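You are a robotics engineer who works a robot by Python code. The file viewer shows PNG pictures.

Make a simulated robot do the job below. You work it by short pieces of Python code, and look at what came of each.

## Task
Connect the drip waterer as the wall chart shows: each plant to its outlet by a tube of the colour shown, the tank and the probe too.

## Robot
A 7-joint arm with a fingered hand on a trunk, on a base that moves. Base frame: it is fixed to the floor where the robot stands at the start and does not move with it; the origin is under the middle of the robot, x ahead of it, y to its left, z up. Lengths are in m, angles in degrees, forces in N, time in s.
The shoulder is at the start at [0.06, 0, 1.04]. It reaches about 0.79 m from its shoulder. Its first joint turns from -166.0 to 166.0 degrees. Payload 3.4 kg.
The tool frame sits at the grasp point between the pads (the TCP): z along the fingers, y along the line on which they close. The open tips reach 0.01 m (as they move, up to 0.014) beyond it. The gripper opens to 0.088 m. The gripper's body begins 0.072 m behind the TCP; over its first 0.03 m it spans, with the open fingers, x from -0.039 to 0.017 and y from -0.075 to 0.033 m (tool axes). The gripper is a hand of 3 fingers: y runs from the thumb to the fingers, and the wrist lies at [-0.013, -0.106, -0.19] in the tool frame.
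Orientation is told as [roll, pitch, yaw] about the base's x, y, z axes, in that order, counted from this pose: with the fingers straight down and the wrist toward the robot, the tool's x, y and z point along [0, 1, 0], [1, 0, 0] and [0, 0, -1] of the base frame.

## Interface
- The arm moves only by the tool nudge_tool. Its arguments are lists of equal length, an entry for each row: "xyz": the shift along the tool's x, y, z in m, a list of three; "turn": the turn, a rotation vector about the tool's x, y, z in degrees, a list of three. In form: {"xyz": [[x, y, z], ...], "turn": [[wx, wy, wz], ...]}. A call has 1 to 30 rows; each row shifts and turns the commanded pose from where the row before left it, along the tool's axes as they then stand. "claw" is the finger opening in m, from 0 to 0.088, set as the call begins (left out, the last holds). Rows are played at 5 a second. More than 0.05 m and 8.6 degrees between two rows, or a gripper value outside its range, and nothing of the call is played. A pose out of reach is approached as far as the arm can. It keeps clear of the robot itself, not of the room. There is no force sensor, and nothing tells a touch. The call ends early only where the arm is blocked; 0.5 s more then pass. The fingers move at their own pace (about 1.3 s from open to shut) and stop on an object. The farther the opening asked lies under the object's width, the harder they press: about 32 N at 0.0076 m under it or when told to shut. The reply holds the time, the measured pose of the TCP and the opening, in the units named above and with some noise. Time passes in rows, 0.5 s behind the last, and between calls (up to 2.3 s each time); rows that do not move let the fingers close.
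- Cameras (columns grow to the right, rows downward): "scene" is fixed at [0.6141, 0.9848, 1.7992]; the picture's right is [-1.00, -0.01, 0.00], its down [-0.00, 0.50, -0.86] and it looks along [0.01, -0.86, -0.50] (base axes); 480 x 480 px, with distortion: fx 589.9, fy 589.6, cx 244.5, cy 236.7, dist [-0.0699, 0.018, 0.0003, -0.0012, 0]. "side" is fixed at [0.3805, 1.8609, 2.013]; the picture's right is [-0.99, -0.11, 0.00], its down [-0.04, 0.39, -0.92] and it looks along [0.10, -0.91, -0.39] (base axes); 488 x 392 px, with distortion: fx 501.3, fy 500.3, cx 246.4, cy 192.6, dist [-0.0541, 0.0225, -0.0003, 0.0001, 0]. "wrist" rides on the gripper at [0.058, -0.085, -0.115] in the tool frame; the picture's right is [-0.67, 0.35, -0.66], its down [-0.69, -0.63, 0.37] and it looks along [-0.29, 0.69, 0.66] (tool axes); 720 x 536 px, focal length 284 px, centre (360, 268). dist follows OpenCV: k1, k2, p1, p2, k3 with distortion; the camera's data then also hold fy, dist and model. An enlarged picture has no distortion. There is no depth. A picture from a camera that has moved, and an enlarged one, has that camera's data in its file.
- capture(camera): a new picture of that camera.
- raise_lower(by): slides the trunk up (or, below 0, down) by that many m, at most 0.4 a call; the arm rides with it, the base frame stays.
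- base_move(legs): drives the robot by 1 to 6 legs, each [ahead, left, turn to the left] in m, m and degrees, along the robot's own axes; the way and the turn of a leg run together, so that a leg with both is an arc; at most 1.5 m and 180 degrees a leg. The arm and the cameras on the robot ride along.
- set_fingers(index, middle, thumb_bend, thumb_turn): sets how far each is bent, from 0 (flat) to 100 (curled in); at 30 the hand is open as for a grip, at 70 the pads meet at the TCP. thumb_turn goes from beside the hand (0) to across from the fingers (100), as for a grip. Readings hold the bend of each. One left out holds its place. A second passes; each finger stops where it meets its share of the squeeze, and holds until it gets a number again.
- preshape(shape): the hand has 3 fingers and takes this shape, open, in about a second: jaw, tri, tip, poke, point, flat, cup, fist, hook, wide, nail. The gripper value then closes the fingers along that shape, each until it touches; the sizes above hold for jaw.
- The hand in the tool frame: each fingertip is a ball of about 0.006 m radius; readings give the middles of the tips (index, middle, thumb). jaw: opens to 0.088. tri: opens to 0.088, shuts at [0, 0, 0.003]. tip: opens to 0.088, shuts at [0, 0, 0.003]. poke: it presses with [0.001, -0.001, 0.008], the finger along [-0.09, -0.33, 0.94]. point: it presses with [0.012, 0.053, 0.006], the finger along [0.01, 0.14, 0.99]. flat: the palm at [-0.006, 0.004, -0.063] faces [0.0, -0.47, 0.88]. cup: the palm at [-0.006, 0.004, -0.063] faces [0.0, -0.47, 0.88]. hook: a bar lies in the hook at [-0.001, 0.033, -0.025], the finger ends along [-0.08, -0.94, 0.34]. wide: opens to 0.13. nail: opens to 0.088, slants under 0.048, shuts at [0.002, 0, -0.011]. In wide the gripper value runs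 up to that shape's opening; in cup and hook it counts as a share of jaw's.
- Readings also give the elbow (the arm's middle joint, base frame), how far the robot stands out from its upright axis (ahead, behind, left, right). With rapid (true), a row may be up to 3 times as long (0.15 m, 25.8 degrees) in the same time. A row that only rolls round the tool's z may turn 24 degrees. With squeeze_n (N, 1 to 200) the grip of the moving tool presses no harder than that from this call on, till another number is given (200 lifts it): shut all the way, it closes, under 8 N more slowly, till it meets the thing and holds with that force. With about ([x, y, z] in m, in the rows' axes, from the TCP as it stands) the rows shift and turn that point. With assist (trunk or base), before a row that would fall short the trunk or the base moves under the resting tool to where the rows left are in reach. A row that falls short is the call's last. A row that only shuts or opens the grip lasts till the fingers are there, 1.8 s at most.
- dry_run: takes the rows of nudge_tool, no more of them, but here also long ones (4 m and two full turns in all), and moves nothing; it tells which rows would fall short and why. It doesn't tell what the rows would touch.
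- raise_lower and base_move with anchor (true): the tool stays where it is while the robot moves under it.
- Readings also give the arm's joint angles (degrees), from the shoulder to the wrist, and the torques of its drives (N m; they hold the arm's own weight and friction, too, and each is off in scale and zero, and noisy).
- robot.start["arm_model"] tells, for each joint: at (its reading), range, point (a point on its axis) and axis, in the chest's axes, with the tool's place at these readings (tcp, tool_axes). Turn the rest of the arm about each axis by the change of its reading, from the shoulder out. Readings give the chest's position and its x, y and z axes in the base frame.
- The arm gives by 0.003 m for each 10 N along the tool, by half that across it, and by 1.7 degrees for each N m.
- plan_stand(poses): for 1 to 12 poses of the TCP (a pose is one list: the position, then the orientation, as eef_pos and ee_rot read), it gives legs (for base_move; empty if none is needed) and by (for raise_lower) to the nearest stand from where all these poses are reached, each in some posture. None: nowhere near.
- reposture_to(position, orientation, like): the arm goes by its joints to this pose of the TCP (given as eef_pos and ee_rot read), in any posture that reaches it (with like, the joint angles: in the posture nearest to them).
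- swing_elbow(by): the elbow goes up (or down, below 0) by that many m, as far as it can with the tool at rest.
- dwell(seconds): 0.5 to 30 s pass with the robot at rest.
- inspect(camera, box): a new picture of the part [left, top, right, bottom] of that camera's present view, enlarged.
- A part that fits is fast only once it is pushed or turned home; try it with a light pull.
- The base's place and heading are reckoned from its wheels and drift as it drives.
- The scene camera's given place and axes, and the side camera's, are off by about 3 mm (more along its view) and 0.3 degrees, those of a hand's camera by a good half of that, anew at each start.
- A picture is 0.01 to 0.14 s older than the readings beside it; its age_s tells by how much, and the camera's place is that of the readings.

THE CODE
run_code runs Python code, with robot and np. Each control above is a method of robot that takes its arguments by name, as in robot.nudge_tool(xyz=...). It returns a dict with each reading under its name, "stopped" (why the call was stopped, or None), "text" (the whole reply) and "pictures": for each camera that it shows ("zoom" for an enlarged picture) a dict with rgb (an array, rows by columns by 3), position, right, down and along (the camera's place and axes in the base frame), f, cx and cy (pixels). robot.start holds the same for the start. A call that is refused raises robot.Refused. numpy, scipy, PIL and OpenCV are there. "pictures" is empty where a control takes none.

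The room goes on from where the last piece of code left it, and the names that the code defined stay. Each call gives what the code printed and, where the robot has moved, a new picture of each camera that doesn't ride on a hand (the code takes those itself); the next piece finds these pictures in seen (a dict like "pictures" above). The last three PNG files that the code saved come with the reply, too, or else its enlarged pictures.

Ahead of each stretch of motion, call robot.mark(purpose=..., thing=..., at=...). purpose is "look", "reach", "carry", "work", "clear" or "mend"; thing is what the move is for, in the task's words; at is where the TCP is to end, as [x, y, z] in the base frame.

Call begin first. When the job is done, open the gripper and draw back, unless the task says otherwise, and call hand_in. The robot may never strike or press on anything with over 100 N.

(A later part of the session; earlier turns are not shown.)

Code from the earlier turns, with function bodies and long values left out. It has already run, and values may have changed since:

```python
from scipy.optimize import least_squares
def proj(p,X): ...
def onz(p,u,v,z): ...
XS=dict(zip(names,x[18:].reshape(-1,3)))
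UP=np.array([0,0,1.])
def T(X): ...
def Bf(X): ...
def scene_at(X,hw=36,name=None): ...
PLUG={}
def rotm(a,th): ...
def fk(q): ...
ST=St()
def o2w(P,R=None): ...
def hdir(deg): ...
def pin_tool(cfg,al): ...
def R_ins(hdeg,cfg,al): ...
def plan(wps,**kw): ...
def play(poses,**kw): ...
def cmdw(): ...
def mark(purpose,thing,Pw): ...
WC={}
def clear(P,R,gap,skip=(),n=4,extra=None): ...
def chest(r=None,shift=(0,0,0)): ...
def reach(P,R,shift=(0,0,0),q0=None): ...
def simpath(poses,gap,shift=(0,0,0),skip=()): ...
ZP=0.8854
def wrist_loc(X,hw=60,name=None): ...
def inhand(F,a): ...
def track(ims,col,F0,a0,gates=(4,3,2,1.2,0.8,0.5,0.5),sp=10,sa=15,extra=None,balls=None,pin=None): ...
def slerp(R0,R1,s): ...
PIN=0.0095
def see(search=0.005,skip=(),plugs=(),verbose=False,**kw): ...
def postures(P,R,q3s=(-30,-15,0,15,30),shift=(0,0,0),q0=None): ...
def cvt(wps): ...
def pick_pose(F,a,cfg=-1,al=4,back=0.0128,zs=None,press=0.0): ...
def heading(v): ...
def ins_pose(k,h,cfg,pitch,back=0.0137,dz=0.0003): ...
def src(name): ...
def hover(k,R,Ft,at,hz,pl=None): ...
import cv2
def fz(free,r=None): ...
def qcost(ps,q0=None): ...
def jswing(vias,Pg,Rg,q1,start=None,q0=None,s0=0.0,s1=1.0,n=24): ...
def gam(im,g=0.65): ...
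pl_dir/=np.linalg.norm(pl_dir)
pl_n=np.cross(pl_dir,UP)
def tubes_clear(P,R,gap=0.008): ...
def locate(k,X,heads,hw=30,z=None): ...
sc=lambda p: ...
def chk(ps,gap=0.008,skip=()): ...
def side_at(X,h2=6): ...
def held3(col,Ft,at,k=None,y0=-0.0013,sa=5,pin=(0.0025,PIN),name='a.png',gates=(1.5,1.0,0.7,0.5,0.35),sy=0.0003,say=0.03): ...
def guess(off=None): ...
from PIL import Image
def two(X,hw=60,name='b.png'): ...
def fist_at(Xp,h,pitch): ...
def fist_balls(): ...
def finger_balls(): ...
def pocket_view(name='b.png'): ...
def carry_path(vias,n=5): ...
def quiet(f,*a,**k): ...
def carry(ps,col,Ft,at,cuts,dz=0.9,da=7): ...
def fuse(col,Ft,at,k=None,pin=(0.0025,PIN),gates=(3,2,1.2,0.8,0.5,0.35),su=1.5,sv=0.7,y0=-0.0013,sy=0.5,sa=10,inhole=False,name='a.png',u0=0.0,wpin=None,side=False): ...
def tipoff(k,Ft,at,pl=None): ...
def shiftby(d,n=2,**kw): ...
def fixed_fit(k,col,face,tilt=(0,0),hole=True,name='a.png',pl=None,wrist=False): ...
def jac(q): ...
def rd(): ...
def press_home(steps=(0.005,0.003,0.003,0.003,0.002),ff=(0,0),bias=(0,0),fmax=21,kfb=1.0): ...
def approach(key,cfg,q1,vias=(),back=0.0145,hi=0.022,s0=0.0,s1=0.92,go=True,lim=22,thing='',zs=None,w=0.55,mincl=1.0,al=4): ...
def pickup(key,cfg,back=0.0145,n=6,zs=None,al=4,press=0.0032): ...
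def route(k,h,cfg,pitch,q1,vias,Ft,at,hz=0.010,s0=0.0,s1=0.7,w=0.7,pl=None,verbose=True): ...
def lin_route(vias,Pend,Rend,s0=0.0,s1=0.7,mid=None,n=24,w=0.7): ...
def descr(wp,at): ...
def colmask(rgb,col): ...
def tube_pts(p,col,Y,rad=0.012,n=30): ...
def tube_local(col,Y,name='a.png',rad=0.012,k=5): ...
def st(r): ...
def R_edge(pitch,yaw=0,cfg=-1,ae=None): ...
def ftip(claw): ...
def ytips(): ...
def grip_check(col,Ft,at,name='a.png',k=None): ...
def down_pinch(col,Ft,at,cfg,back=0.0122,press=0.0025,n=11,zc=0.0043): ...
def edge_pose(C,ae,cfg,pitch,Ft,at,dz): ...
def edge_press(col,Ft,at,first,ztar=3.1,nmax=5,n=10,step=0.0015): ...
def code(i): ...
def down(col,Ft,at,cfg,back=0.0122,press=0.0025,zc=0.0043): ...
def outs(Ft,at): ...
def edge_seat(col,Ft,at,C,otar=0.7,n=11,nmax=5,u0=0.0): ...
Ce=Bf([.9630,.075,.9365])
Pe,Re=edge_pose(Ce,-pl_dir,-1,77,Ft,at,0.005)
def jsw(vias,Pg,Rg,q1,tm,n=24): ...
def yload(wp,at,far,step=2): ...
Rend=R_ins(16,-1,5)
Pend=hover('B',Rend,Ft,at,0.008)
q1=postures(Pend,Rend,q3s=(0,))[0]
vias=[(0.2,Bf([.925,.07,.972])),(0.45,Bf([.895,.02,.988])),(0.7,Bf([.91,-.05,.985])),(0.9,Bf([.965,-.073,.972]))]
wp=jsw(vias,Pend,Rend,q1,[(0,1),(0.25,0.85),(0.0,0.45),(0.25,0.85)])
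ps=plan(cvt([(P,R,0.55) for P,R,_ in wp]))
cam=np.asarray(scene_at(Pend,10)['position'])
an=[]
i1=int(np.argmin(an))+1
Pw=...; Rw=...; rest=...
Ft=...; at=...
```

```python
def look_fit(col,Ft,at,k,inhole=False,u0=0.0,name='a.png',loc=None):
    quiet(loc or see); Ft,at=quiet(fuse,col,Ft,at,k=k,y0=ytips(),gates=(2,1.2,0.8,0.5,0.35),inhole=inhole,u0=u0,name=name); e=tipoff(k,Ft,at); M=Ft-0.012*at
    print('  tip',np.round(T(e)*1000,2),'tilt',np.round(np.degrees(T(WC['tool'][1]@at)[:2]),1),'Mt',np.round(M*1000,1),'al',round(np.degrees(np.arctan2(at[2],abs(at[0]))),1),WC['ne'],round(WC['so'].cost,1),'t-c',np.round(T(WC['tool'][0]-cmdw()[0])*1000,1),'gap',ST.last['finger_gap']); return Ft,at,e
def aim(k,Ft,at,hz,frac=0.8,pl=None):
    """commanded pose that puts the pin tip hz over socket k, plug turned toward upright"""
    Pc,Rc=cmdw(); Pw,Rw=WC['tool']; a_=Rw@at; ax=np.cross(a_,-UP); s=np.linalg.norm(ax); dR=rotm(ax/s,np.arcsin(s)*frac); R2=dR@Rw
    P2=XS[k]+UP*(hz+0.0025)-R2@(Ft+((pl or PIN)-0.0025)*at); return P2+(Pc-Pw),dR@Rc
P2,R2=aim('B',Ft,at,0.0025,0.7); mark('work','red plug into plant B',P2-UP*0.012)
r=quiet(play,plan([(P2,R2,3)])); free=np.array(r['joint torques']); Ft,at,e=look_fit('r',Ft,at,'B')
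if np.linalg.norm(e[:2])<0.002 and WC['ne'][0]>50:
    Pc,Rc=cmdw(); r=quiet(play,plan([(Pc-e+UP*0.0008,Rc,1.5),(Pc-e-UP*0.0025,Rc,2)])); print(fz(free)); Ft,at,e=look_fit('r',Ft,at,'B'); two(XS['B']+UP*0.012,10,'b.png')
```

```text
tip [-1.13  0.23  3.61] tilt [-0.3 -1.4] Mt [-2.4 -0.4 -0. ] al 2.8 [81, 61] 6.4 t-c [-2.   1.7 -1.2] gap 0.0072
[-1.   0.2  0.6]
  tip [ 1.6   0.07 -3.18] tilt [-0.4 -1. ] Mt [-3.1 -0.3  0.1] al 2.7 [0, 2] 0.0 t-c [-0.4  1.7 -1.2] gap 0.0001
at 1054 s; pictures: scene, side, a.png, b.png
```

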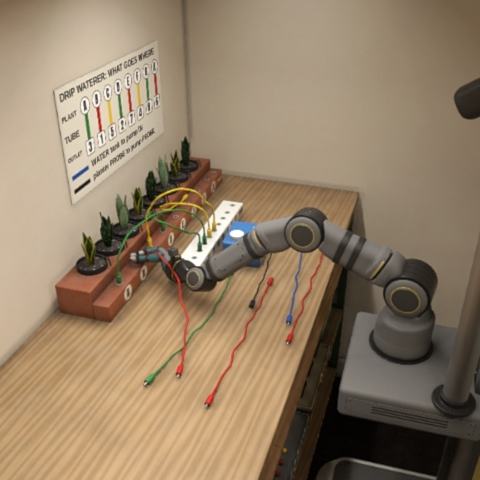

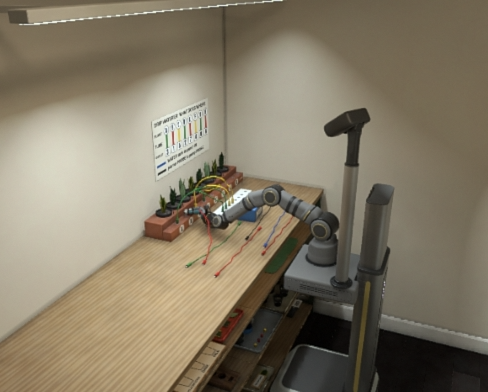

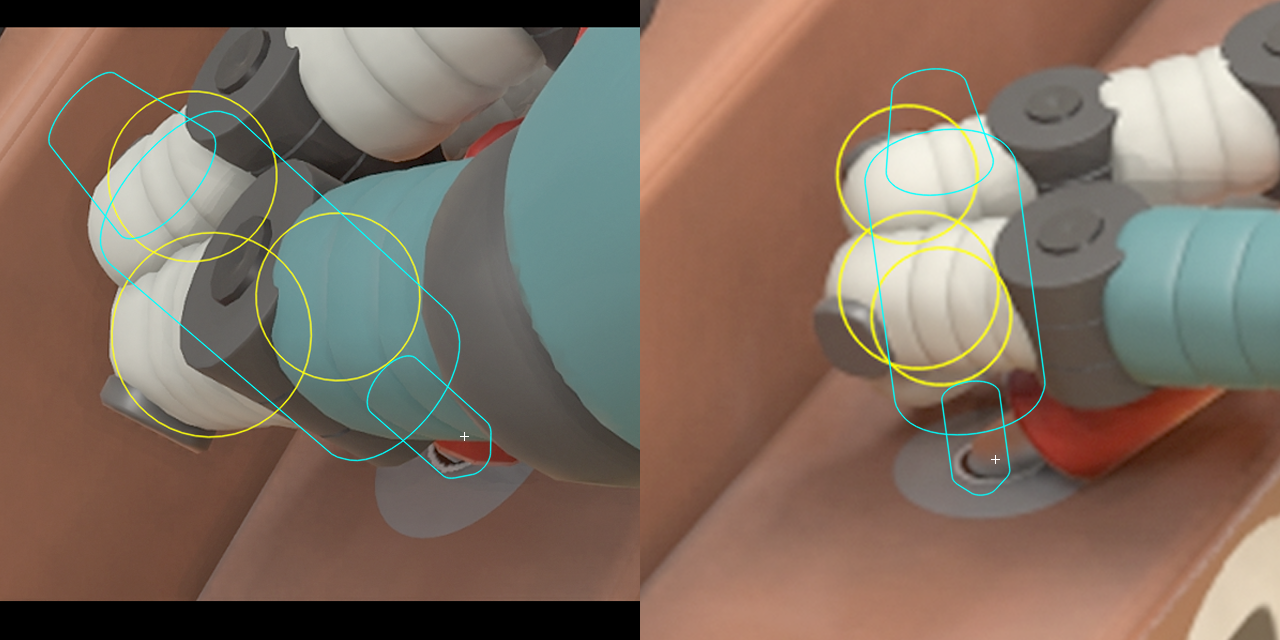

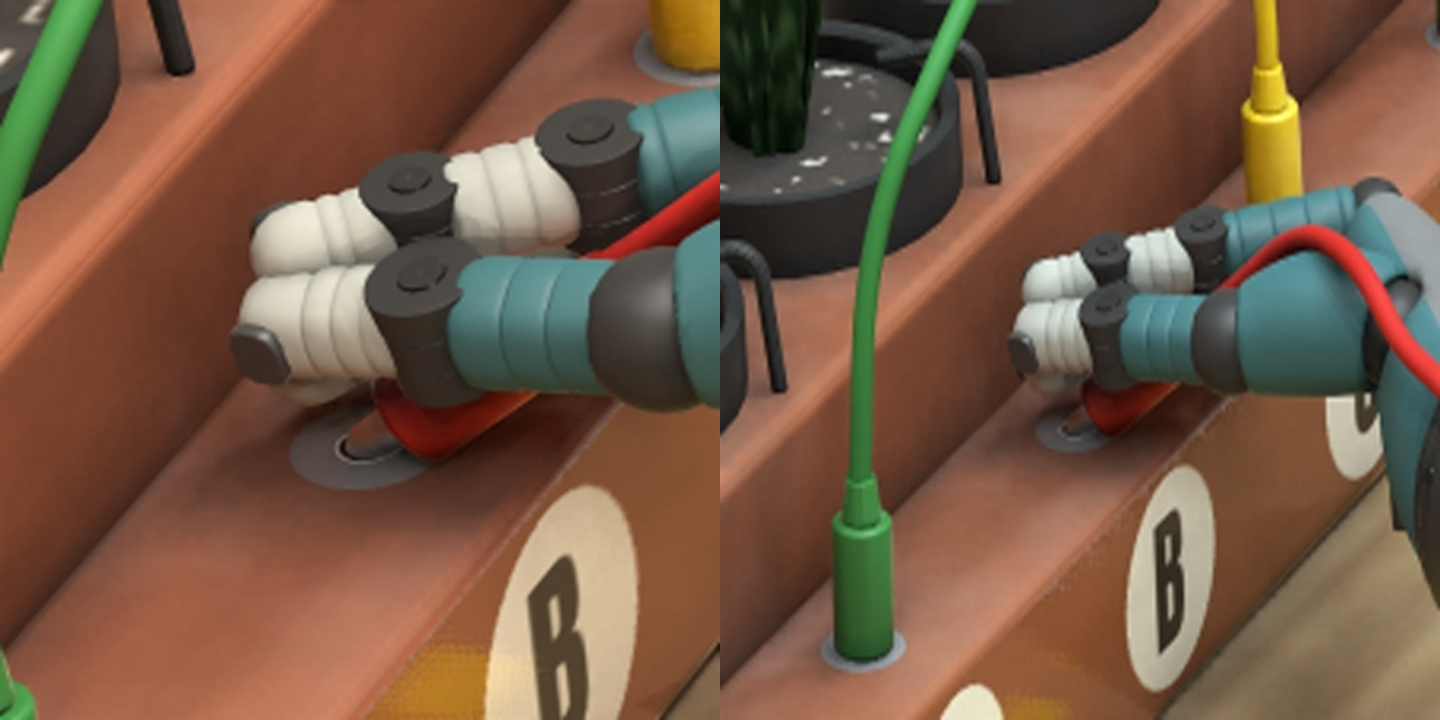

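```python
quiet(see); Pw,Rw=WC['tool']; X=XS['B']; a0=hdir(16)*np.cos(np.radians(36))-UP*np.sin(np.radians(36)); C,Rr=finger_balls()
ims=[scene_at(X-a0*0.025,16),side_at(X-a0*0.025,10)]
ex=lambda F,a:(F+(PIN-0.0025)*a-(X+UP*0.0012))/0.0008
F,a,u=track(ims,'r',X+UP*0.0012-a0*(PIN-0.0025),a0,gates=(4,3,2,1.2,0.8,0.5),sp=4,sa=15,extra=ex,balls=(Pw+C@Rw.T,Rr))
print(T(F),round(heading(a),1),round(np.degrees(np.arcsin(-a[2])),1),WC['ne'],np.round(WC['sd'],2),[np.round(x,4) for x in inhand(F,a)])
out=[]
for p in ims+[wrist_loc(X-a0*0.04,170)]:
    im=np.asarray(gam(p['rgb'])).copy(); im=np.ascontiguousarray(im)
    for s in np.arange(-0.009,0.07,0.004):
        q=proj(p,F-a*s); cv2.circle(im,(int(q[0]),int(q[1])),3,(0,255,255) if s<0.025 else (255,255,0),-1)
    out.append(np.asarray(Image.fromarray(im).resize((int(im.shape[1]*600/im.shape[0]),600))))
Image.fromarray(np.hstack(out)).save('a.png'); Fl,al_=F,a
for h in (0,8,16,24):
    for p in (5,10,15):
        R=R_ins(h,-1,p); P=F-0.0165*a-R@np.array([-0.002,-0.001,0.003]); print(h,p,np.round(R.T@a,2),clear(P,R,0.02,n=3))
for h in (30,43,55):
    for p in (50,57,64):
        R=R_ins(h,-1,p); P=X+UP*0.0165-R@np.array([-0.002,-0.001,0.003]); print(h,p,reach(P,R)[0],[np.round(q).astype(int).tolist() for q in postures(P,R,q3s=(0,))[:1]],clear(P,R,0.008,n=2),[(k,n,float(v)) for k,n,v in tubes_clear(P+UP*0.008,R,0.008) if v<25])
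```

```text
[ 0.9764 -0.0744  0.9346] 12.7 41.9 [26, 29] [0.23 1.13 0.62 3.22 2.97] [array([-0.0172, -0.0004, -0.0072]), array([-0.6206,  0.0723,  0.7808])]
0 5 [-0.6  -0.16  0.78] [('mid-ledge', 2.2), ('mtip-ledge', 2.6), ('palm-pump', 2.9)]
0 10 [-0.53 -0.16  0.83] [('mtip-ledge', 2.6), ('mid-ledge', 2.9), ('palm-pump', 10.3)]
0 15 [-0.46 -0.16  0.87] [('mtip-ledge', 2.7), ('mid-ledge', 3.6), ('ttip-ledge', 10.7)]
8 5 [-0.6  -0.06  0.8 ] [('mid-ledge', 1.4), ('palm-pump', 2.1), ('mtip-ledge', 2.6)]
8 10 [-0.53 -0.06  0.85] [('mid-ledge', 2.2), ('mtip-ledge', 2.6), ('palm-pump', 10.1)]
8 15 [-0.45 -0.06  0.89] [('mtip-ledge', 2.7), ('mid-ledge', 3.1), ('ttip-ledge', 10.7)]
16 5 [-0.6   0.04  0.8 ] [('flange-pump', -3.0), ('palm-pump', 1.4), ('mid-ledge', 1.4)]
16 10 [-0.53  0.04  0.85] [('mid-ledge', 2.1), ('mtip-ledge', 2.6), ('flange-pump', 6.3)]
16 15 [-0.45  0.04  0.89] [('mtip-ledge', 2.7), ('mid-ledge', 3.0), ('ttip-ledge', 10.7)]
24 5 [-0.6   0.15  0.79] [('flange-pump', -10.2), ('palm-pump', 0.7), ('mid-ledge', 1.3)]
24 10 [-0.53  0.15  0.83] [('flange-pump', 0.9), ('mid-ledge', 2.1), ('mtip-ledge', 2.6)]
24 15 [-0.46  0.15  0.88] [('mtip-ledge', 2.7), ('mid-ledge', 3.0), ('ttip-ledge', 10.8)]
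30 50 0.546 [[5, 58, 0, 50, -31, 23, 92]] [('mtip-ledge', 5.6), ('itip-box', 5.9)] [('g3', 'palm', 23.3)]
30 57 0.563 [[4, 64, 0, 38, -26, 36, 83]] [('index-box', 4.5), ('itip-box', 5.5)] [('g3', 'palm', 13.8)]
30 64 0.581 [] [('index-box', 3.2), ('index-pots', 4.2)] [('g3', 'palm', 5.0)]
43 50 0.55 [[9, 59, 0, 48, 5, 20, 48]] [('index-box', 1.9), ('index-pots', 2.9)] [('g3', 'flange', 17.8), ('y1', 'palm', 22.5)]
43 57 0.562 [[7, 63, 0, 38, -6, 31, 55]] [('index-box', 0.7), ('index-pots', 1.7)] [('g3', 'flange', 9.7), ('y1', 'mid', 22.3)]
43 64 0.577 [] [('index-pots', -0.7), ('index-box', -0.5)] [('g3', 'flange', 3.0), ('y1', 'palm', 22.0)]
55 50 0.562 [[12, 65, 0, 38, 29, 29, 17]] [('mid-box', -2.1), ('index-box', -1.3)] [('g3', 'flange', 4.7), ('y1', 'palm', 13.5), ('g1', 'palm', 21.3)]
55 57 0.571 [[10, 69, 0, 28, 14, 37, 28]] [('index-pots', -3.4), ('mid-box', -3.0)] [('g3', 'flange', -1.8), ('y1', 'palm', 13.2), ('g1', 'palm', 21.6)]
55 64 0.581 [] [('index-pots', -5.6), ('index-box', -3.6)] [('g3', 'flange', -6.6), ('y1', 'palm', 15.3), ('g1', 'palm', 24.4)]
at 1054 s; pictures: none, as the robot has not moved
```

View a.png

```text
The path a.png is not an absolute path, it should start with `/`. Maybe you meant /a.png?
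```

```python
quiet(guess)
a_=hdir(-80); Pk,Rk=pick_pose(Bf([.885,.03,ZP]),a_,cfg=-1,al=1,back=0.04); Pa=Pk+UP*0.022
q1=postures(Pa,Rk,q3s=(0,),q0=[-5,50,0,60,20,35,-40])[0]
vias=[(0.22,Bf([.945,-.05,.968])),(0.5,Bf([.905,.0,.968])),(0.8,Bf([.888,.05,.935]))]
wp=jswing(vias,Pa,Rk,q1,s0=0.12,s1=0.95); ps=plan(cvt([(P,R,0.6) for P,R,_ in wp])); chk(ps,0.004)
if qcost(ps)[0]<22 and simpath(ps,0.004)[1][0][1]>0:
    mark('mend','red plug for plant B',Pa); r=quiet(play,ps); quiet(guess); two(Bf([.84,.12,.91]),60)
```

```text
qcost (np.float64(5.449830136300918), np.float64(295.4621873179806), np.float64(1.749015081218367), 2.7661080901492684e-05, [4, 47, 15, 67, -15, 31, 3])
sim (21, [('mid-ledge', 5.7), ('flange-pump', 6.0), ('palm-pump', 7.4), ('mtip-ledge', 9.4), ('mtip-table', 24.4)], [4, 47, 15, 67, -15, 31, 3], 0.0)
tubes {'g3': ('mid', 48.5), 'y2': ('index', 140.7), 'y1': ('mid', 48.8), 'g1': ('index', 67.4)}
at 1060 s; pictures: scene, side, b.png
```

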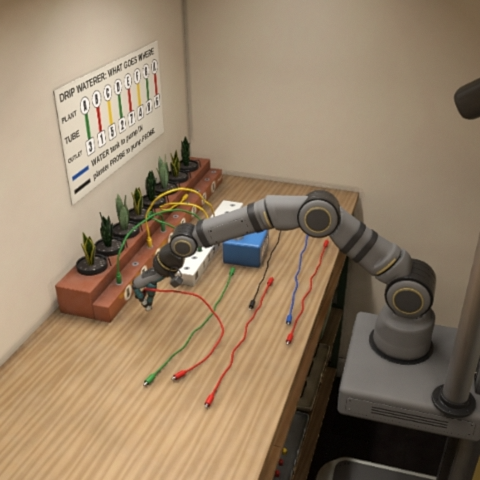

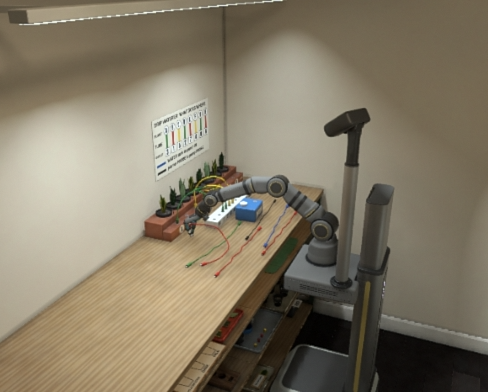

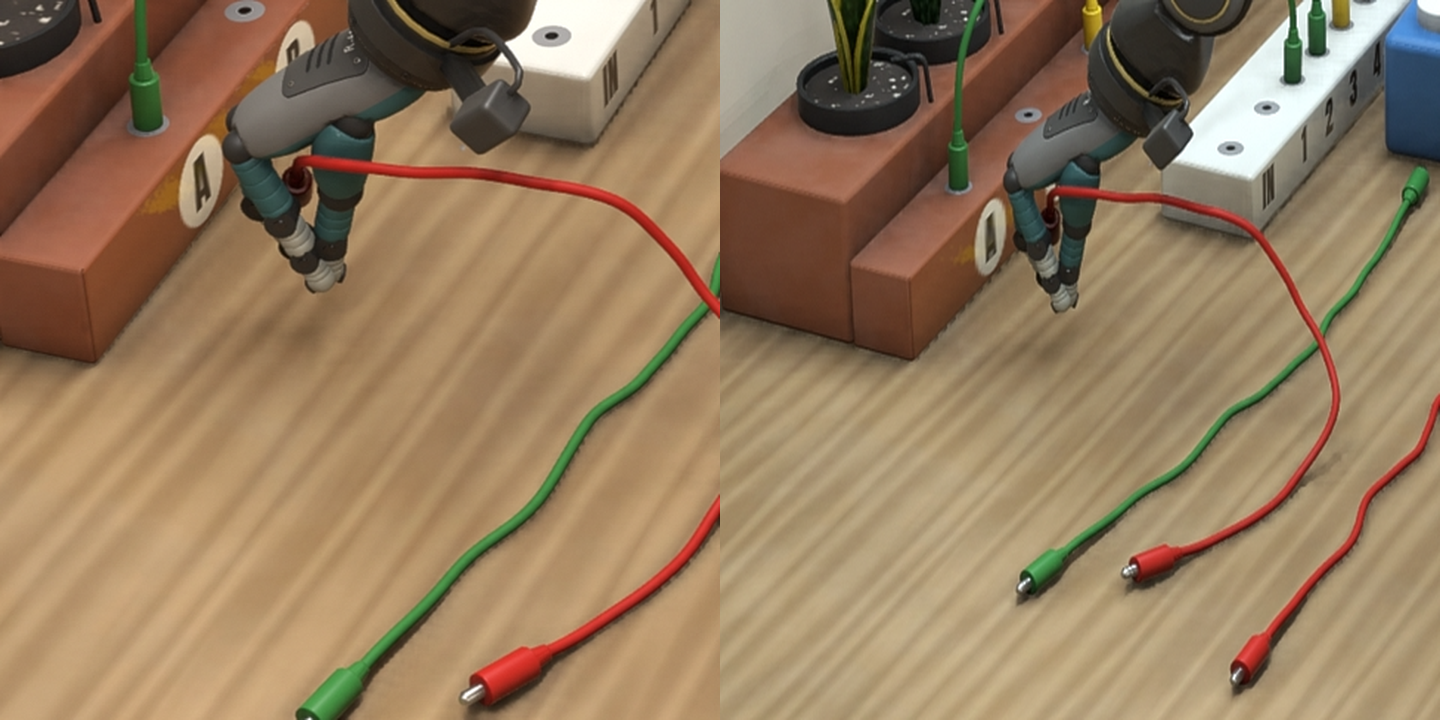

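```python
Pc,Rc=cmdw(); r=quiet(play,plan([(Pc+Bf([-0.012,-0.005,-0.019]),Rc,3)]))
Pc,Rc=cmdw(); r=quiet(play,plan([(Pc,Rc,3),(Pc+Bf([0.008,0,0.015]),Rc,2),(Pc+Bf([0.012,0.0,0.05]),Rc,3)]),claw=0.042,squeeze_n=20); quiet(guess)
two(Bf([.80,.12,.90]),62); print(src('find_plug'))
```

```text
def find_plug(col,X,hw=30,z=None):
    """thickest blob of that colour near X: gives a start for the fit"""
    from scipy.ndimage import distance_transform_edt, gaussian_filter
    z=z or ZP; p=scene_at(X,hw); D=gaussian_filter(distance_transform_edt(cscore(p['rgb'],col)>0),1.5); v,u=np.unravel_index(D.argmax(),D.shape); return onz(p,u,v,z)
at 1067 s; pictures: scene, side, b.png
```

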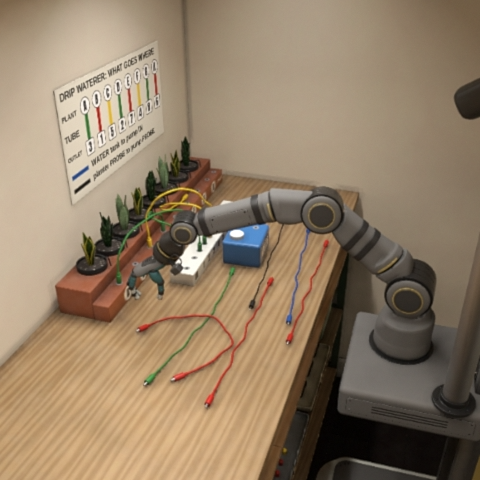

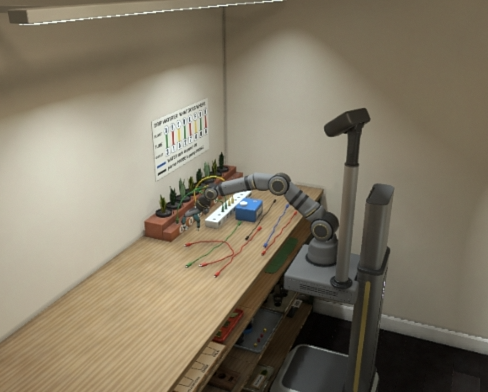

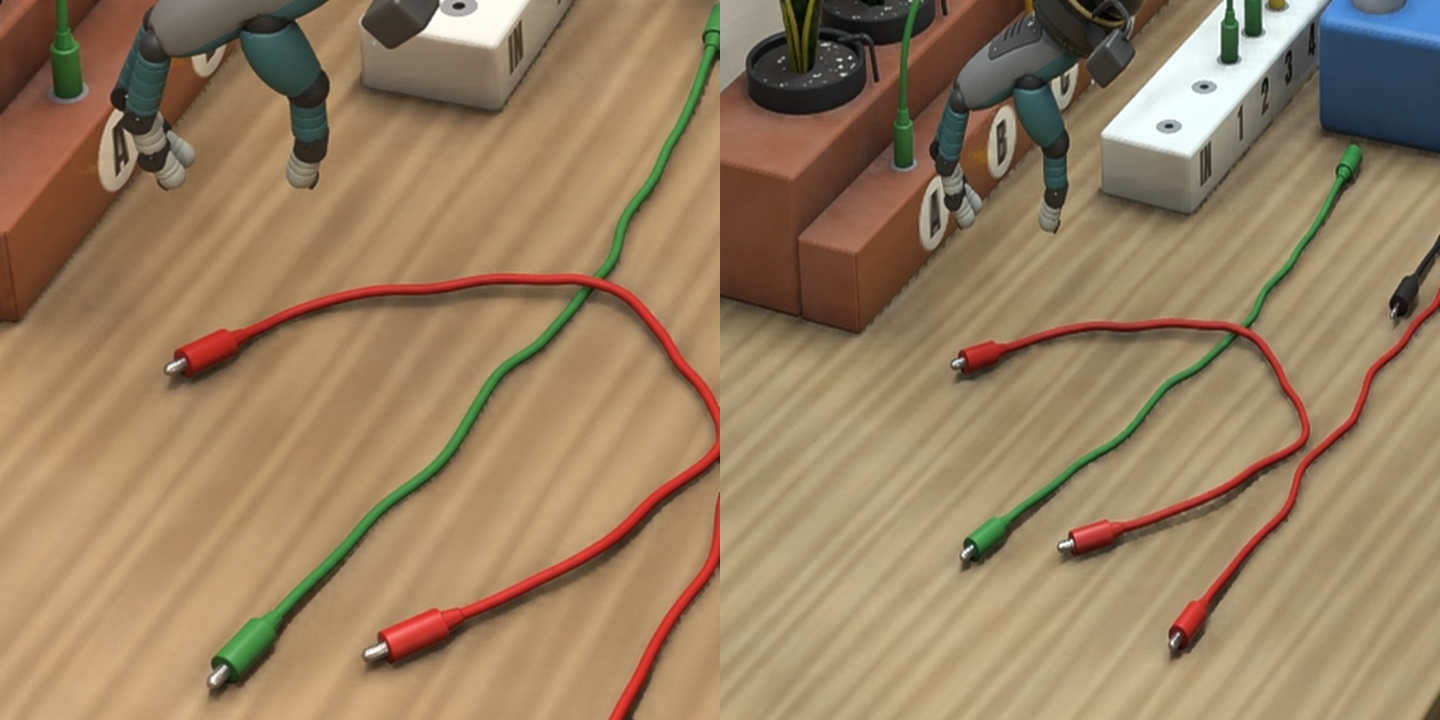

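```python
sp_=sc(robot.capture(camera='scene')['pictures']['scene'])
i1=locate('r1b',onz(sp_,143,328,ZP),[40,55,70],hw=14); i2=locate('r1a',onz(sp_,179,376,ZP),[40,55,70],hw=12); i3=locate('g2a',onz(sp_,150,381,ZP),[70,85],hw=12)
for h in (-35,-45,-55):
    for p in (4,8):
        P,R=ins_pose('B',h,1,p); print(h,p,reach(P,R)[0],[np.round(q).astype(int).tolist() for q in postures(P,R,q3s=(0,))[:2]],clear(P,R,0.008,n=3),[(k,n,float(v)) for k,n,v in tubes_clear(P,R,0.008) if v<25])
F,a=PLUG['r1a']; Pk,Rk=pick_pose(F,a,cfg=1,al=2,back=0.0122); qs=postures(Pk+UP*0.022,Rk,q3s=(0,),q0=ST.last['joint angles']); print([np.round(q) for q in qs[:3]],reach(Pk,Rk)[0])
r=approach('r1a',1,qs[0],vias=[(0.4,Bf([.81,.16,.96]))],back=0.0122,al=2,thing='red plug for plant B')
if r:
    Ft,at=inhand(*PLUG['r1a'])
    if WC['ne'][0]>60: Ft,at,z,al_=down_pinch('r',Ft,at,1,back=0.0120); print(outs(Ft,at))
```

```text
r1b [0.8792 0.1317 0.8855] yaw 56.8 pitch 0.5 [151] 15.9
r1a [0.7329 0.2611 0.8854] yaw 49.7 pitch 0.1 [151] 1.9
g2a [0.7857 0.289  0.8854] yaw 78.0 pitch 0.2 [143] 9.5
-35 4 0.499 [[5, 59, 0, 73, -12, -39, -79]] [('cam-pump', -8.7), ('cam-table', -2.7), ('index-ledge', -0.4)] []
-35 8 0.499 [[5, 57, 0, 73, -13, -35, -75]] [('cam-pump', -6.8), ('index-ledge', 1.4), ('itip-ledge', 1.5)] []
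-45 4 0.505 [[1, 60, 0, 71, 11, -38, -96]] [('cam-table', -2.7), ('index-ledge', -0.4), ('itip-ledge', 1.3)] [('g3', 'mid', 24.0)]
-45 8 0.505 [[1, 58, 0, 71, 12, -34, -94]] [('index-ledge', 1.4), ('itip-ledge', 1.5), ('mid-box', 3.3)] [('g3', 'mid', 23.2)]
-55 4 0.519 [[-3, 63, 0, 65, 34, -40, -114], [-3, 63, 0, 65, -146, 40, 66]] [('cam-table', -2.7), ('index-ledge', -0.4), ('mid-box', -0.3)] [('g3', 'mid', 15.0)]
-55 8 0.519 [[-3, 61, 0, 65, 37, -35, -114], [-3, 61, 0, 65, -143, 36, 66]] [('mid-box', -0.8), ('mid-pots', 0.2), ('index-ledge', 1.4)] [('g3', 'mid', 14.2)]
[array([-41.,  39.,   0.,  81., -42.,  60., 104.]), array([-41.,  39.,   0.,  81., 138., -60., -77.])] 0.477
qcost (np.float64(7.6071287566775965), np.float64(257.73539020959726), np.float64(36.0), 2.4140099930773013e-05, [-50, 39, -13, 81, -34, 56, 99])
sim (17, [('mtip-table', 24.4), ('mid-table', 29.8), ('mid-ledge', 52.0), ('index-ledge', 60.6), ('palm-table', 93.6)], [-50, 39, -13, 81, -34, 56, 99], 0.0)
tubes {'g3': ('mid', 69.8), 'y2': ('flange', 279.7), 'y1': ('flange', 199.6), 'g1': ('palm', 211.8)}
t 1070.7 stopped None TCP(dtz) [0.7292 0.2542 0.9139] off cmd mm [2.  3.4 0.8] deg [ 0.1 -0.  -0.1] gap 0.0226
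  q [-49.8, 39.3, -13.5, 80.6, -33.1, 56.7, 98.3] tq [0.02, -10.26, -0.71, -6.89, -0.27, 0.16, 0.1] elbow [0.3998 0.1382 1.225 ] tips [[0.005, 0.0167, 0.0027], [-0.0089, 0.0174, 0.0031], [-0.0003, -0.0183, 0.0026]] [60.0, 60.0, 60.0, 100.0]
[0.7324 0.2617 0.8861] head 51.4 slope -1.5 [127, 143] 18.2 [0.06 0.14 0.15 0.79 0.35]
[ 9.5 -0.7 26.4] [ 0.999 -0.033  0.01 ]
down [0.7282 0.2534 0.8916] [0.5 2.7 2.9] None
  t 1074.5 z 4.64 al -1.4 ay -0.06 face x 8.7 out [1.8 2.  2.1] n [63] gap 0.0084 y [ 10.1   9.7 -10.6] tz [2.7 2.8 2.5]
  t 1075.9 z 4.48 al -10.1 ay -0.15 face x 8.5 out [0.6 3.  1.7] n [76] gap 0.0084 y [ 10.1   9.7 -10.6] tz [2.7 2.8 2.5]
1.7456577913011317
at 1076 s; pictures: scene, side, b.png, a.png
```

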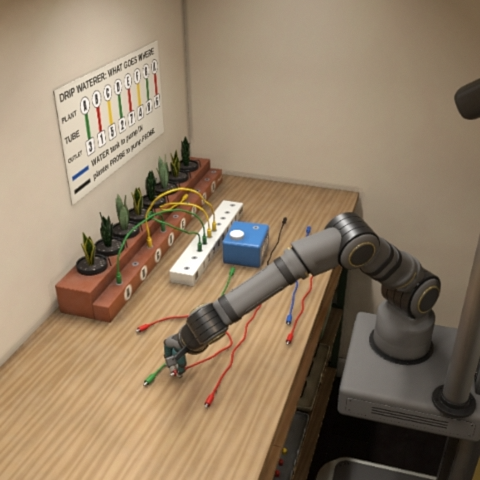

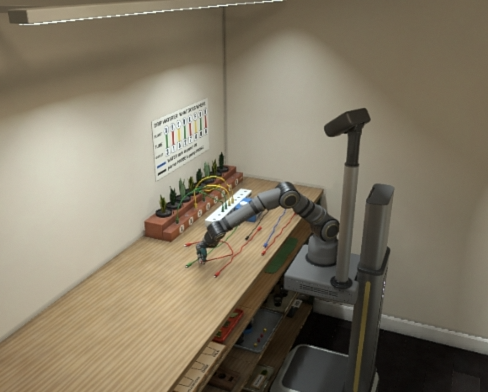

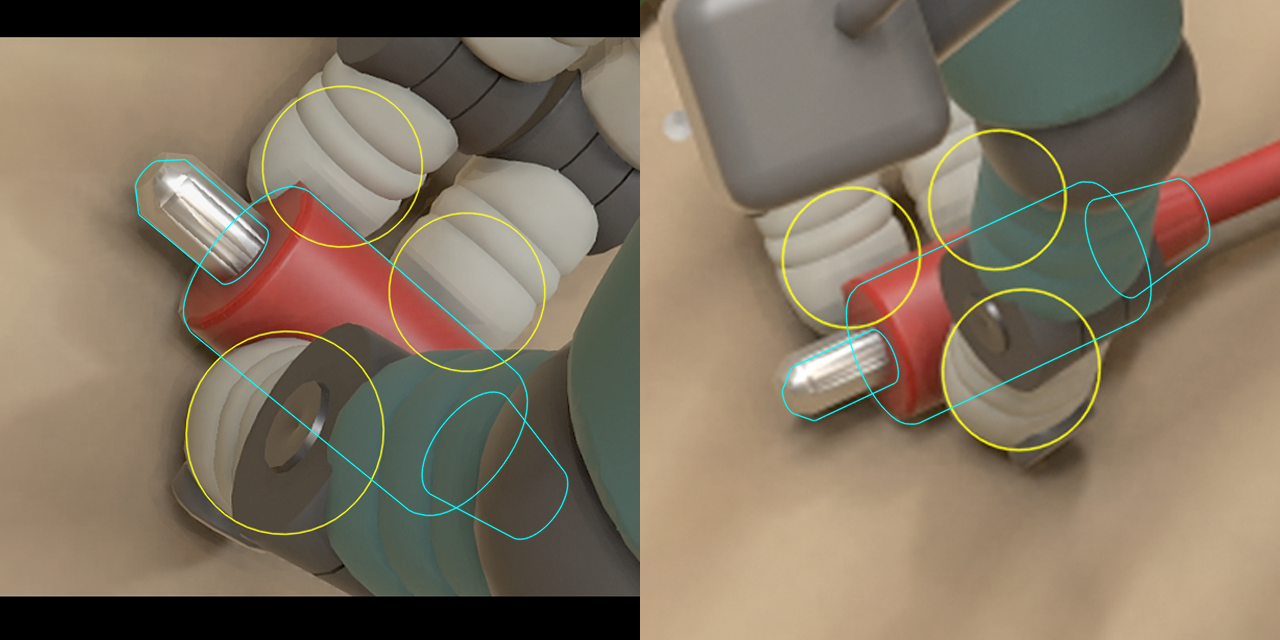

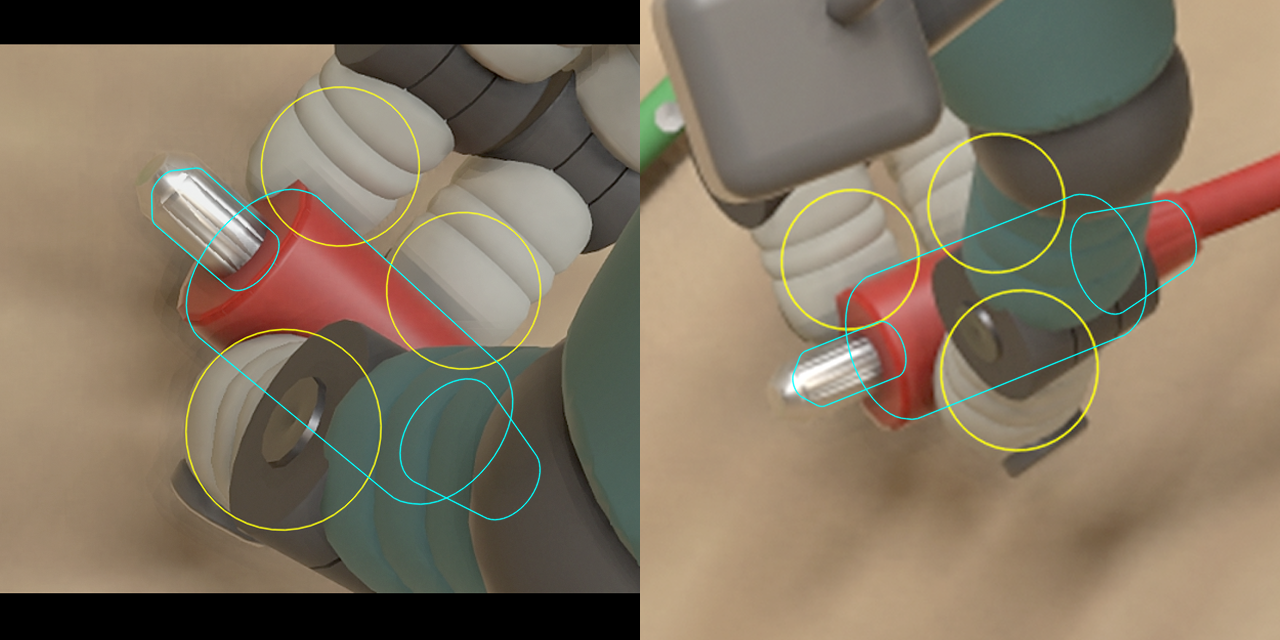

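```python
def grip_check(col,Ft,at,name='a.png',k=None):
    quiet(guess); F2,a2=quiet(held3,col,Ft,at,k=k,name=name,gates=(2,1.2,0.8,0.5,0.35),sa=6,say=0.035,y0=ytips()); M=F2-0.012*a2; tp=np.array(ST.last['fingertips']); e=np.cross(a2,[0,1,0.]); e/=np.linalg.norm(e); e*=np.sign(e[2])
    z=(M[2]+(-0.001-M[0])*a2[2]/a2[0])*1000; al=np.degrees(np.arctan2(a2[2],abs(a2[0]))); print('  t',ST.last['clock'],'z',round(z,2),'al',round(al,1),'ay',round(a2[1],2),'face x',round(F2[0]*1000,1),'out',np.round((F2-tp)@e*1000,1),'n',WC['ne'],'gap',ST.last['finger_gap']); return F2,a2,z,al
Ft,at,z,al_=grip_check('r',np.array([0.0087,-0.0005,0.0044]),pin_tool(1,0))
Rend=R_ins(-46,1,5); Pend=hover('B',Rend,Ft,at,0.007); qs=postures(Pend,Rend,q3s=(0,-15,15)); print([np.round(q).astype(int).tolist() for q in qs],clear(Pend-UP*0.011,Rend,0.008,n=3))
vias=[(0.12,Bf([.74,.225,.95])),(0.35,Bf([.785,.11,1.0])),(0.6,Bf([.855,-.01,1.0])),(0.86,Bf([.955,-.06,.978]))]
for q1,tm in [(q,t) for q in qs for t in ([(0,1),(0.1,0.85),(0.05,0.6),(0.15,0.85)],)]:
    wp=jsw(vias,Pend,Rend,q1,tm); print(np.round(q1)); yload(wp,at,Bf([.72,-.02,ZP])); ps=plan(cvt([(P,R,0.6) for P,R,_ in wp])); chk(ps)
```

```text
t 1075.9 z 4.87 al 1.6 ay -0.02 face x 8.8 out [2.4 1.9 2.4] n [64] gap 0.0084
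[[-9, 59, -15, 71, 15, -34, -86], [1, 58, 0, 71, 14, -36, -98], [10, 59, 15, 71, 12, -37, -109]] [('cam-table', 1.9), ('index-ledge', 2.4), ('mid-box', 3.1)]
[ -9.  59. -15.  71.  15. -34. -86.]
plug head, slope, pull out, pull y [(52.0, -7.0, 0.18, 0.28), (52.0, -17.0, 0.07, 0.25), (66.0, -20.0, 0.06, 0.08), (80.0, -17.0, 0.06, -0.12), (89.0, -8.0, 0.06, -0.35), (94.0, 6.0, -0.01, -0.6), (94.0, 25.0, -0.19, -0.73), (95.0, 44.0, -0.36, -0.75), (98.0, 63.0, -0.53, -0.68), (120.0, 82.0, -0.67, -0.56), (144.0, 86.0, -0.69, -0.52), (149.0, 86.0, -0.7, -0.5)]
qcost (np.float64(11.52165323437248), np.float64(592.5856975939769), np.float64(2.424394979065303), 4.707056774957083e-05, [-36, 84, -71, 71, 10, -27, -25])
sim (25, [('mid-box', 3.0), ('mid-pots', 3.3), ('mtip-box', 7.6), ('itip-box', 8.1), ('index-box', 12.0)], [-36, 84, -71, 71, 10, -27, -25], 0.0)
tubes {'g3': ('mid', 15.9), 'y2': ('ttip', 175.4), 'y1': ('ttip', 74.8), 'g1': ('ttip', 92.4)}
[  1.  58.   0.  71.  14. -36. -98.]
plug head, slope, pull out, pull y [(52.0, -7.0, 0.17, 0.28), (52.0, -18.0, 0.07, 0.25), (68.0, -20.0, 0.05, 0.07), (82.0, -16.0, 0.07, -0.14), (92.0, -5.0, 0.06, -0.38), (97.0, 10.0, -0.02, -0.63), (96.0, 29.0, -0.22, -0.74), (96.0, 48.0, -0.41, -0.74), (101.0, 67.0, -0.58, -0.65), (140.0, 84.0, -0.69, -0.53), (167.0, 86.0, -0.71, -0.5), (149.0, 86.0, -0.7, -0.5)]
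qcost (np.float64(11.1846579449859), np.float64(596.387288674634), np.float64(0.5451734076979042), 7.87960441666202e-05, [-33, 77, -61, 71, 12, -28, -38])
sim (26, [('mid-box', 3.0), ('mid-pots', 3.3), ('mtip-box', 7.6), ('itip-box', 8.1), ('index-box', 12.0)], [-33, 77, -61, 71, 12, -28, -38], 0.0001)
tubes {'g3': ('mid', 16.8), 'y2': ('thumb', 175.1), 'y1': ('ttip', 74.8), 'g1': ('ttip', 92.2)}
[  10.   59.   15.   71.   12.  -37. -109.]
plug head, slope, pull out, pull y [(51.0, -8.0, 0.16, 0.28), (52.0, -18.0, 0.06, 0.24), (69.0, -20.0, 0.05, 0.05), (85.0, -15.0, 0.07, -0.16), (95.0, -3.0, 0.07, -0.41), (100.0, 14.0, -0.03, -0.65), (98.0, 33.0, -0.26, -0.75), (98.0, 53.0, -0.46, -0.72), (104.0, 71.0, -0.62, -0.61), (174.0, 85.0, -0.72, -0.49), (-167.0, 86.0, -0.72, -0.48), (149.0, 86.0, -0.7, -0.5)]
qcost (np.float64(10.852420109346625), np.float64(607.328773038707), np.float64(2.3873225572339907), 6.176944525963908e-05, [-28, 70, -51, 71, 14, -29, -51])
sim (27, [('mid-box', 3.0), ('mid-pots', 3.3), ('mtip-box', 7.6), ('itip-box', 8.1), ('index-box', 11.9)], [-28, 70, -51, 71, 14, -29, -51], 0.0001)
tubes {'g3': ('mid', 17.7), 'y2': ('thumb', 174.7), 'y1': ('ttip', 74.8), 'g1': ('ttip', 92.0)}
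at 1076 s; pictures: a.png
```

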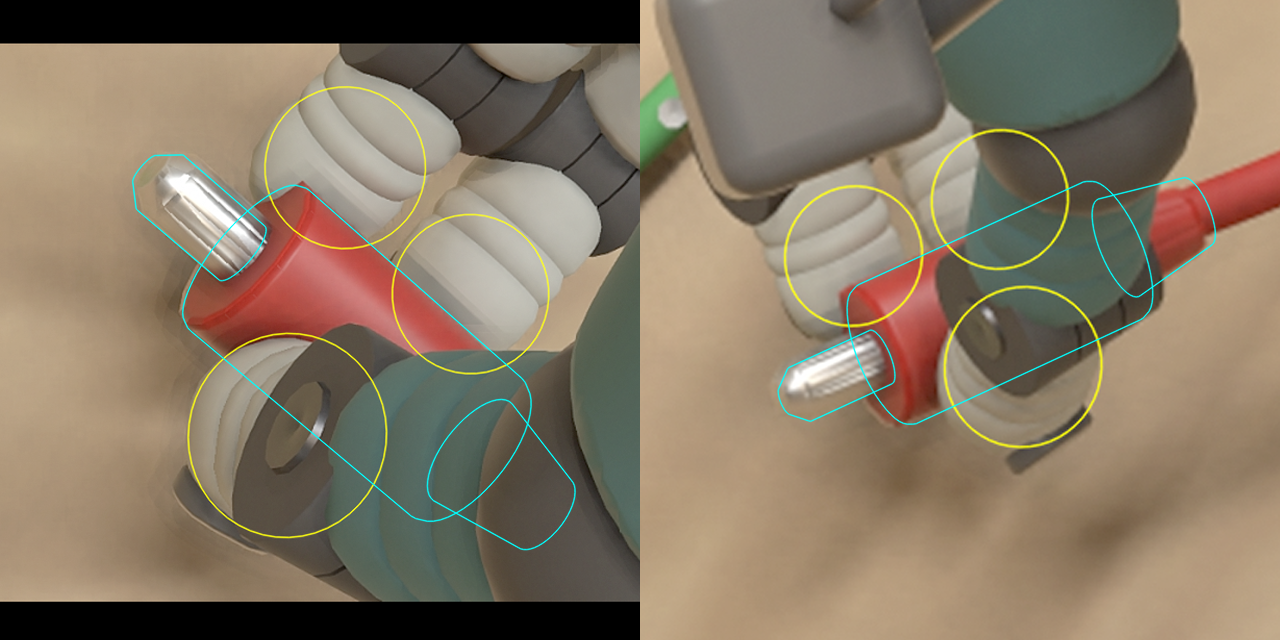

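```python
from scipy.interpolate import PchipInterpolator as PI
from scipy.spatial.transform import Rotation as Rot
def Rptp(psi,th,phi,at):
    a=hdir(psi)*np.cos(np.radians(th))-UP*np.sin(np.radians(th)); dn=-UP*np.cos(np.radians(th))-hdir(psi)*np.sin(np.radians(th)); z=rotm(a,np.radians(phi))@dn
    zt=np.array([0,0,1.])-at*at[2]; zt/=np.linalg.norm(zt); return np.c_[a,z,np.cross(a,z)]@np.c_[at,zt,np.cross(at,zt)].T
def ptp(R,at,psi=None):
    a=R@at; th=np.degrees(np.arcsin(-a[2])) if psi is None else 90.; psi=heading(a) if psi is None else psi
    R0=Rptp(psi,th,0,at); a=R0@at; z0=R0[:,2]-a*(a@R0[:,2]); z=R[:,2]-a*(a@R[:,2]); return np.array([psi,th,np.degrees(np.arctan2(np.cross(z0,z)@a,z0@z))])
def troute(vias,Pend,Rend,at,psi1,tm=((0.05,0.8),(0.35,0.88),(0.05,0.55)),n=24,w=0.6,level=False):
    """plug heading, slope and roll each run on their own timing; psi1 is the unwrapped last heading"""
    P0,R0=WC['tool']; u0=ptp(R0,at); u1=ptp(Rend,at,None if level else psi1); u1[0]+=360*round((psi1-u1[0])/360); E0=R0@Rptp(*u0,at).T; E1=Rend@Rptp(*u1,at).T; print('psi,theta,phi',np.round(u0),np.round(u1))
    pf=PI([0]+[v[0] for v in vias]+[1],np.array([P0]+[v[1] for v in vias]+[Pend])); out=[]
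    for s in np.linspace(0,1,n+1)[1:]:
        u=[u0[i]+(u1[i]-u0[i])*np.clip((s-a)/(b-a),0,1) for i,(a,b) in enumerate(tm)]; out.append((pf(s),slerp(E0,E1,s)@Rptp(*u,at),w))
    return out
def okp(ps,gap=0.008,lim=20,mincl=1.5): chk(ps,gap); q=qcost(ps); return q[0]<lim and q[3]<0.001 and simpath(ps,gap)[1][0][1]>mincl
wp=troute(vias,Pend,Rend,at,36); yload(wp,at,Bf([.72,-.08,ZP])); ps=plan(cvt(wp))
if okp(ps):
    n=len(ps); mark('carry','red plug for plant B',Pend); Ft,at=carry(ps,'r',Ft,at,[int(n*0.45),int(n*0.72)],dz=1.0,da=9); two(Bf([.86,0,.95]),62,'b.png')
```

```text
psi,theta,phi [52. -1.  0.] [ 36.  90. -98.]
plug head, slope, pull out, pull y [(52.0, -1.0, 0.26, 0.26), (50.0, -1.0, 0.32, 0.17), (48.0, 0.0, 0.34, 0.06), (46.0, 0.0, 0.3, -0.06), (45.0, 11.0, 0.24, -0.25), (43.0, 26.0, 0.06, -0.43), (42.0, 40.0, -0.16, -0.53), (42.0, 54.0, -0.29, -0.6), (43.0, 69.0, -0.39, -0.65), (58.0, 83.0, -0.48, -0.67), (149.0, 87.0, -0.55, -0.66), (149.0, 86.0, -0.56, -0.65)]
qcost (np.float64(9.099071741147952), np.float64(491.8985828770349), np.float64(28.68419128697183), 0.017910045171585478, [-30, 73, -55, 71, -164, 29, 134])
sim (26, [('wrist-table', -12.3), ('cam-table', -9.5), ('mid-box', 3.0), ('mid-pots', 3.3), ('mtip-box', 7.6)], [-29, 71, -52, 71, -164, 29, 131], 0.0163)
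tubes {'g3': ('mid', 16.0), 'y2': ('ttip', 175.3), 'y1': ('ttip', 74.8), 'g1': ('ttip', 92.4)}
at 1076 s; pictures: none, as the robot has not moved
```

```python
import time,io,contextlib
def yl(wp,at,fars):
    o=[]; fars=np.array(fars)
    for i,(P,R,_) in enumerate(wp):
        s=(i+1)/len(wp); far=np.array([np.interp(s,np.linspace(0,1,len(fars)),fars[:,k]) for k in range(3)]); v=far-P; v[2]=0; v/=np.linalg.norm(v); v=v*0.9-UP*0.44; a=R@at; m=np.cross(-a,v); ang=np.arccos(np.clip(-a@v,-1,1)); m=m/np.linalg.norm(m)*np.sin(ang/2); o.append(np.cross(m,-a)@R)
    return np.array(o)
def best_route(vias,Pend,Rend,at,fars,qs,N=40,seed=0,w=0.6,gap=0.008,mincl=1.5):
    rng=np.random.default_rng(seed); C=[]; t0=time.time()
    for i in range(N):
        q1=qs[i%len(qs)]; tm=[(0,1)]+[tuple(sorted((rng.uniform(0.02,0.4),rng.uniform(0.55,0.9)))) for _ in range(3)]
        wp=jsw(vias,Pend,Rend,q1,tm); y=yl(wp,at,fars); rot=sum(np.degrees(Rot.from_matrix(wp[j][1].T@wp[j+1][1]).magnitude()) for j in range(len(wp)-1))
        c=np.sqrt((y[:,2]**2).mean())+0.5*np.abs(y[:-4,2]).max()+0.4*np.abs(y[:,1]).mean()+rot/500
        if min(clear(P,R,gap,n=1)[0][1] for P,R,_ in wp[1::2])>mincl: C.append((c,rot,tm,q1,wp))
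    C.sort(key=lambda x:x[0])
    for c,rot,tm,q1,wp in C[:6]:
        ps=plan(cvt([(P,R,w) for P,R,_ in wp])); q=qcost(ps)
        if q[0]<20 and q[3]<0.001 and simpath(ps,gap)[1][0][1]>mincl:
            print('cost',round(c,2),'rot',round(rot),np.round(tm[1:],2).tolist(),np.round(q1),round(time.time()-t0,1),'s'); print('plug',[(round(heading(R@at)),round(np.degrees(np.arcsin(-(R@at)[2])))) for P,R,_ in wp[1::2]]); print('out',np.round(yl(wp,at,fars)[1::2,2],2)); chk(ps,gap); return ps
    print('no route',len(C)); return None
ps=best_route(vias,Pend,Rend,at,[Bf([.62,.13,ZP]),Bf([.66,-.02,ZP]),Bf([.78,-.14,ZP])],qs[:2])
if ps:
    n=len(ps); mark('carry','red plug for plant B',Pend); Ft,at=carry(ps,'r',Ft,at,[int(n*0.45),int(n*0.72)],dz=1.0,da=9); two(Bf([.86,0,.95]),62,'b.png')
```

```text
cost 0.9 rot 170 [[0.19, 0.88], [0.21, 0.7], [0.26, 0.9]] [ -9.  59. -15.  71.  15. -34. -86.] 10.7 s
plug [(50, -4), (46, -6), (40, -15), (54, -18), (70, -16), (83, -7), (90, 8), (92, 28), (92, 50), (96, 70), (144, 86), (149, 86)]
out [ 0.19  0.17  0.09  0.09  0.09  0.07 -0.02 -0.16 -0.26 -0.33 -0.4  -0.34]
qcost (np.float64(11.024920491768725), np.float64(574.2736618954111), np.float64(2.147896466164677), 9.692860273852274e-05, [-35, 83, -70, 71, 11, -27, -26])
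sim (27, [('mid-box', 3.0), ('mid-pots', 3.3), ('mtip-box', 7.6), ('itip-box', 8.1), ('index-box', 11.9)], [-35, 83, -70, 71, 11, -27, -26], 0.0001)
tubes {'g3': ('mid', 14.2), 'y2': ('ttip', 175.4), 'y1': ('ttip', 74.8), 'g1': ('ttip', 92.7)}
  t 1075.9 z 4.94 al 2.1 ay -0.01 face x 8.8 out [2.5 1.9 2.5] n [65] gap 0.0084
  t 1078.9 z 4.99 al 1.5 ay -0.02 face x 8.9 out [2.5 2.  2.4] n [67] gap 0.0089
  t 1081.4 z 5.68 al -7.2 ay 0.02 face x 9.2 out [2.7 3.1 2.7] n [61] gap 0.0089
halt at row 19 of 27 None
t 1081.4 stopped None TCP(dtz) [ 0.9029 -0.0413  0.9962] off cmd mm [-1.   1.3  1.8] deg [-0.  -0.2 -0. ] gap 0.0089
  q [-40.3, 48.8, -54.9, 98.6, -6.7, -34.4, 2.0] tq [0.05, -8.81, -3.52, -5.03, 0.25, -0.73, 0.01] elbow [0.4494 0.1086 1.2   ] tips [[0.0038, 0.0092, 0.0024], [-0.0082, 0.0088, 0.0035], [0.0013, -0.0106, 0.0027]] [67.0, 68.0, 66.0, 100.0]
at 1084 s; pictures: scene, side, a.png, b.png
```

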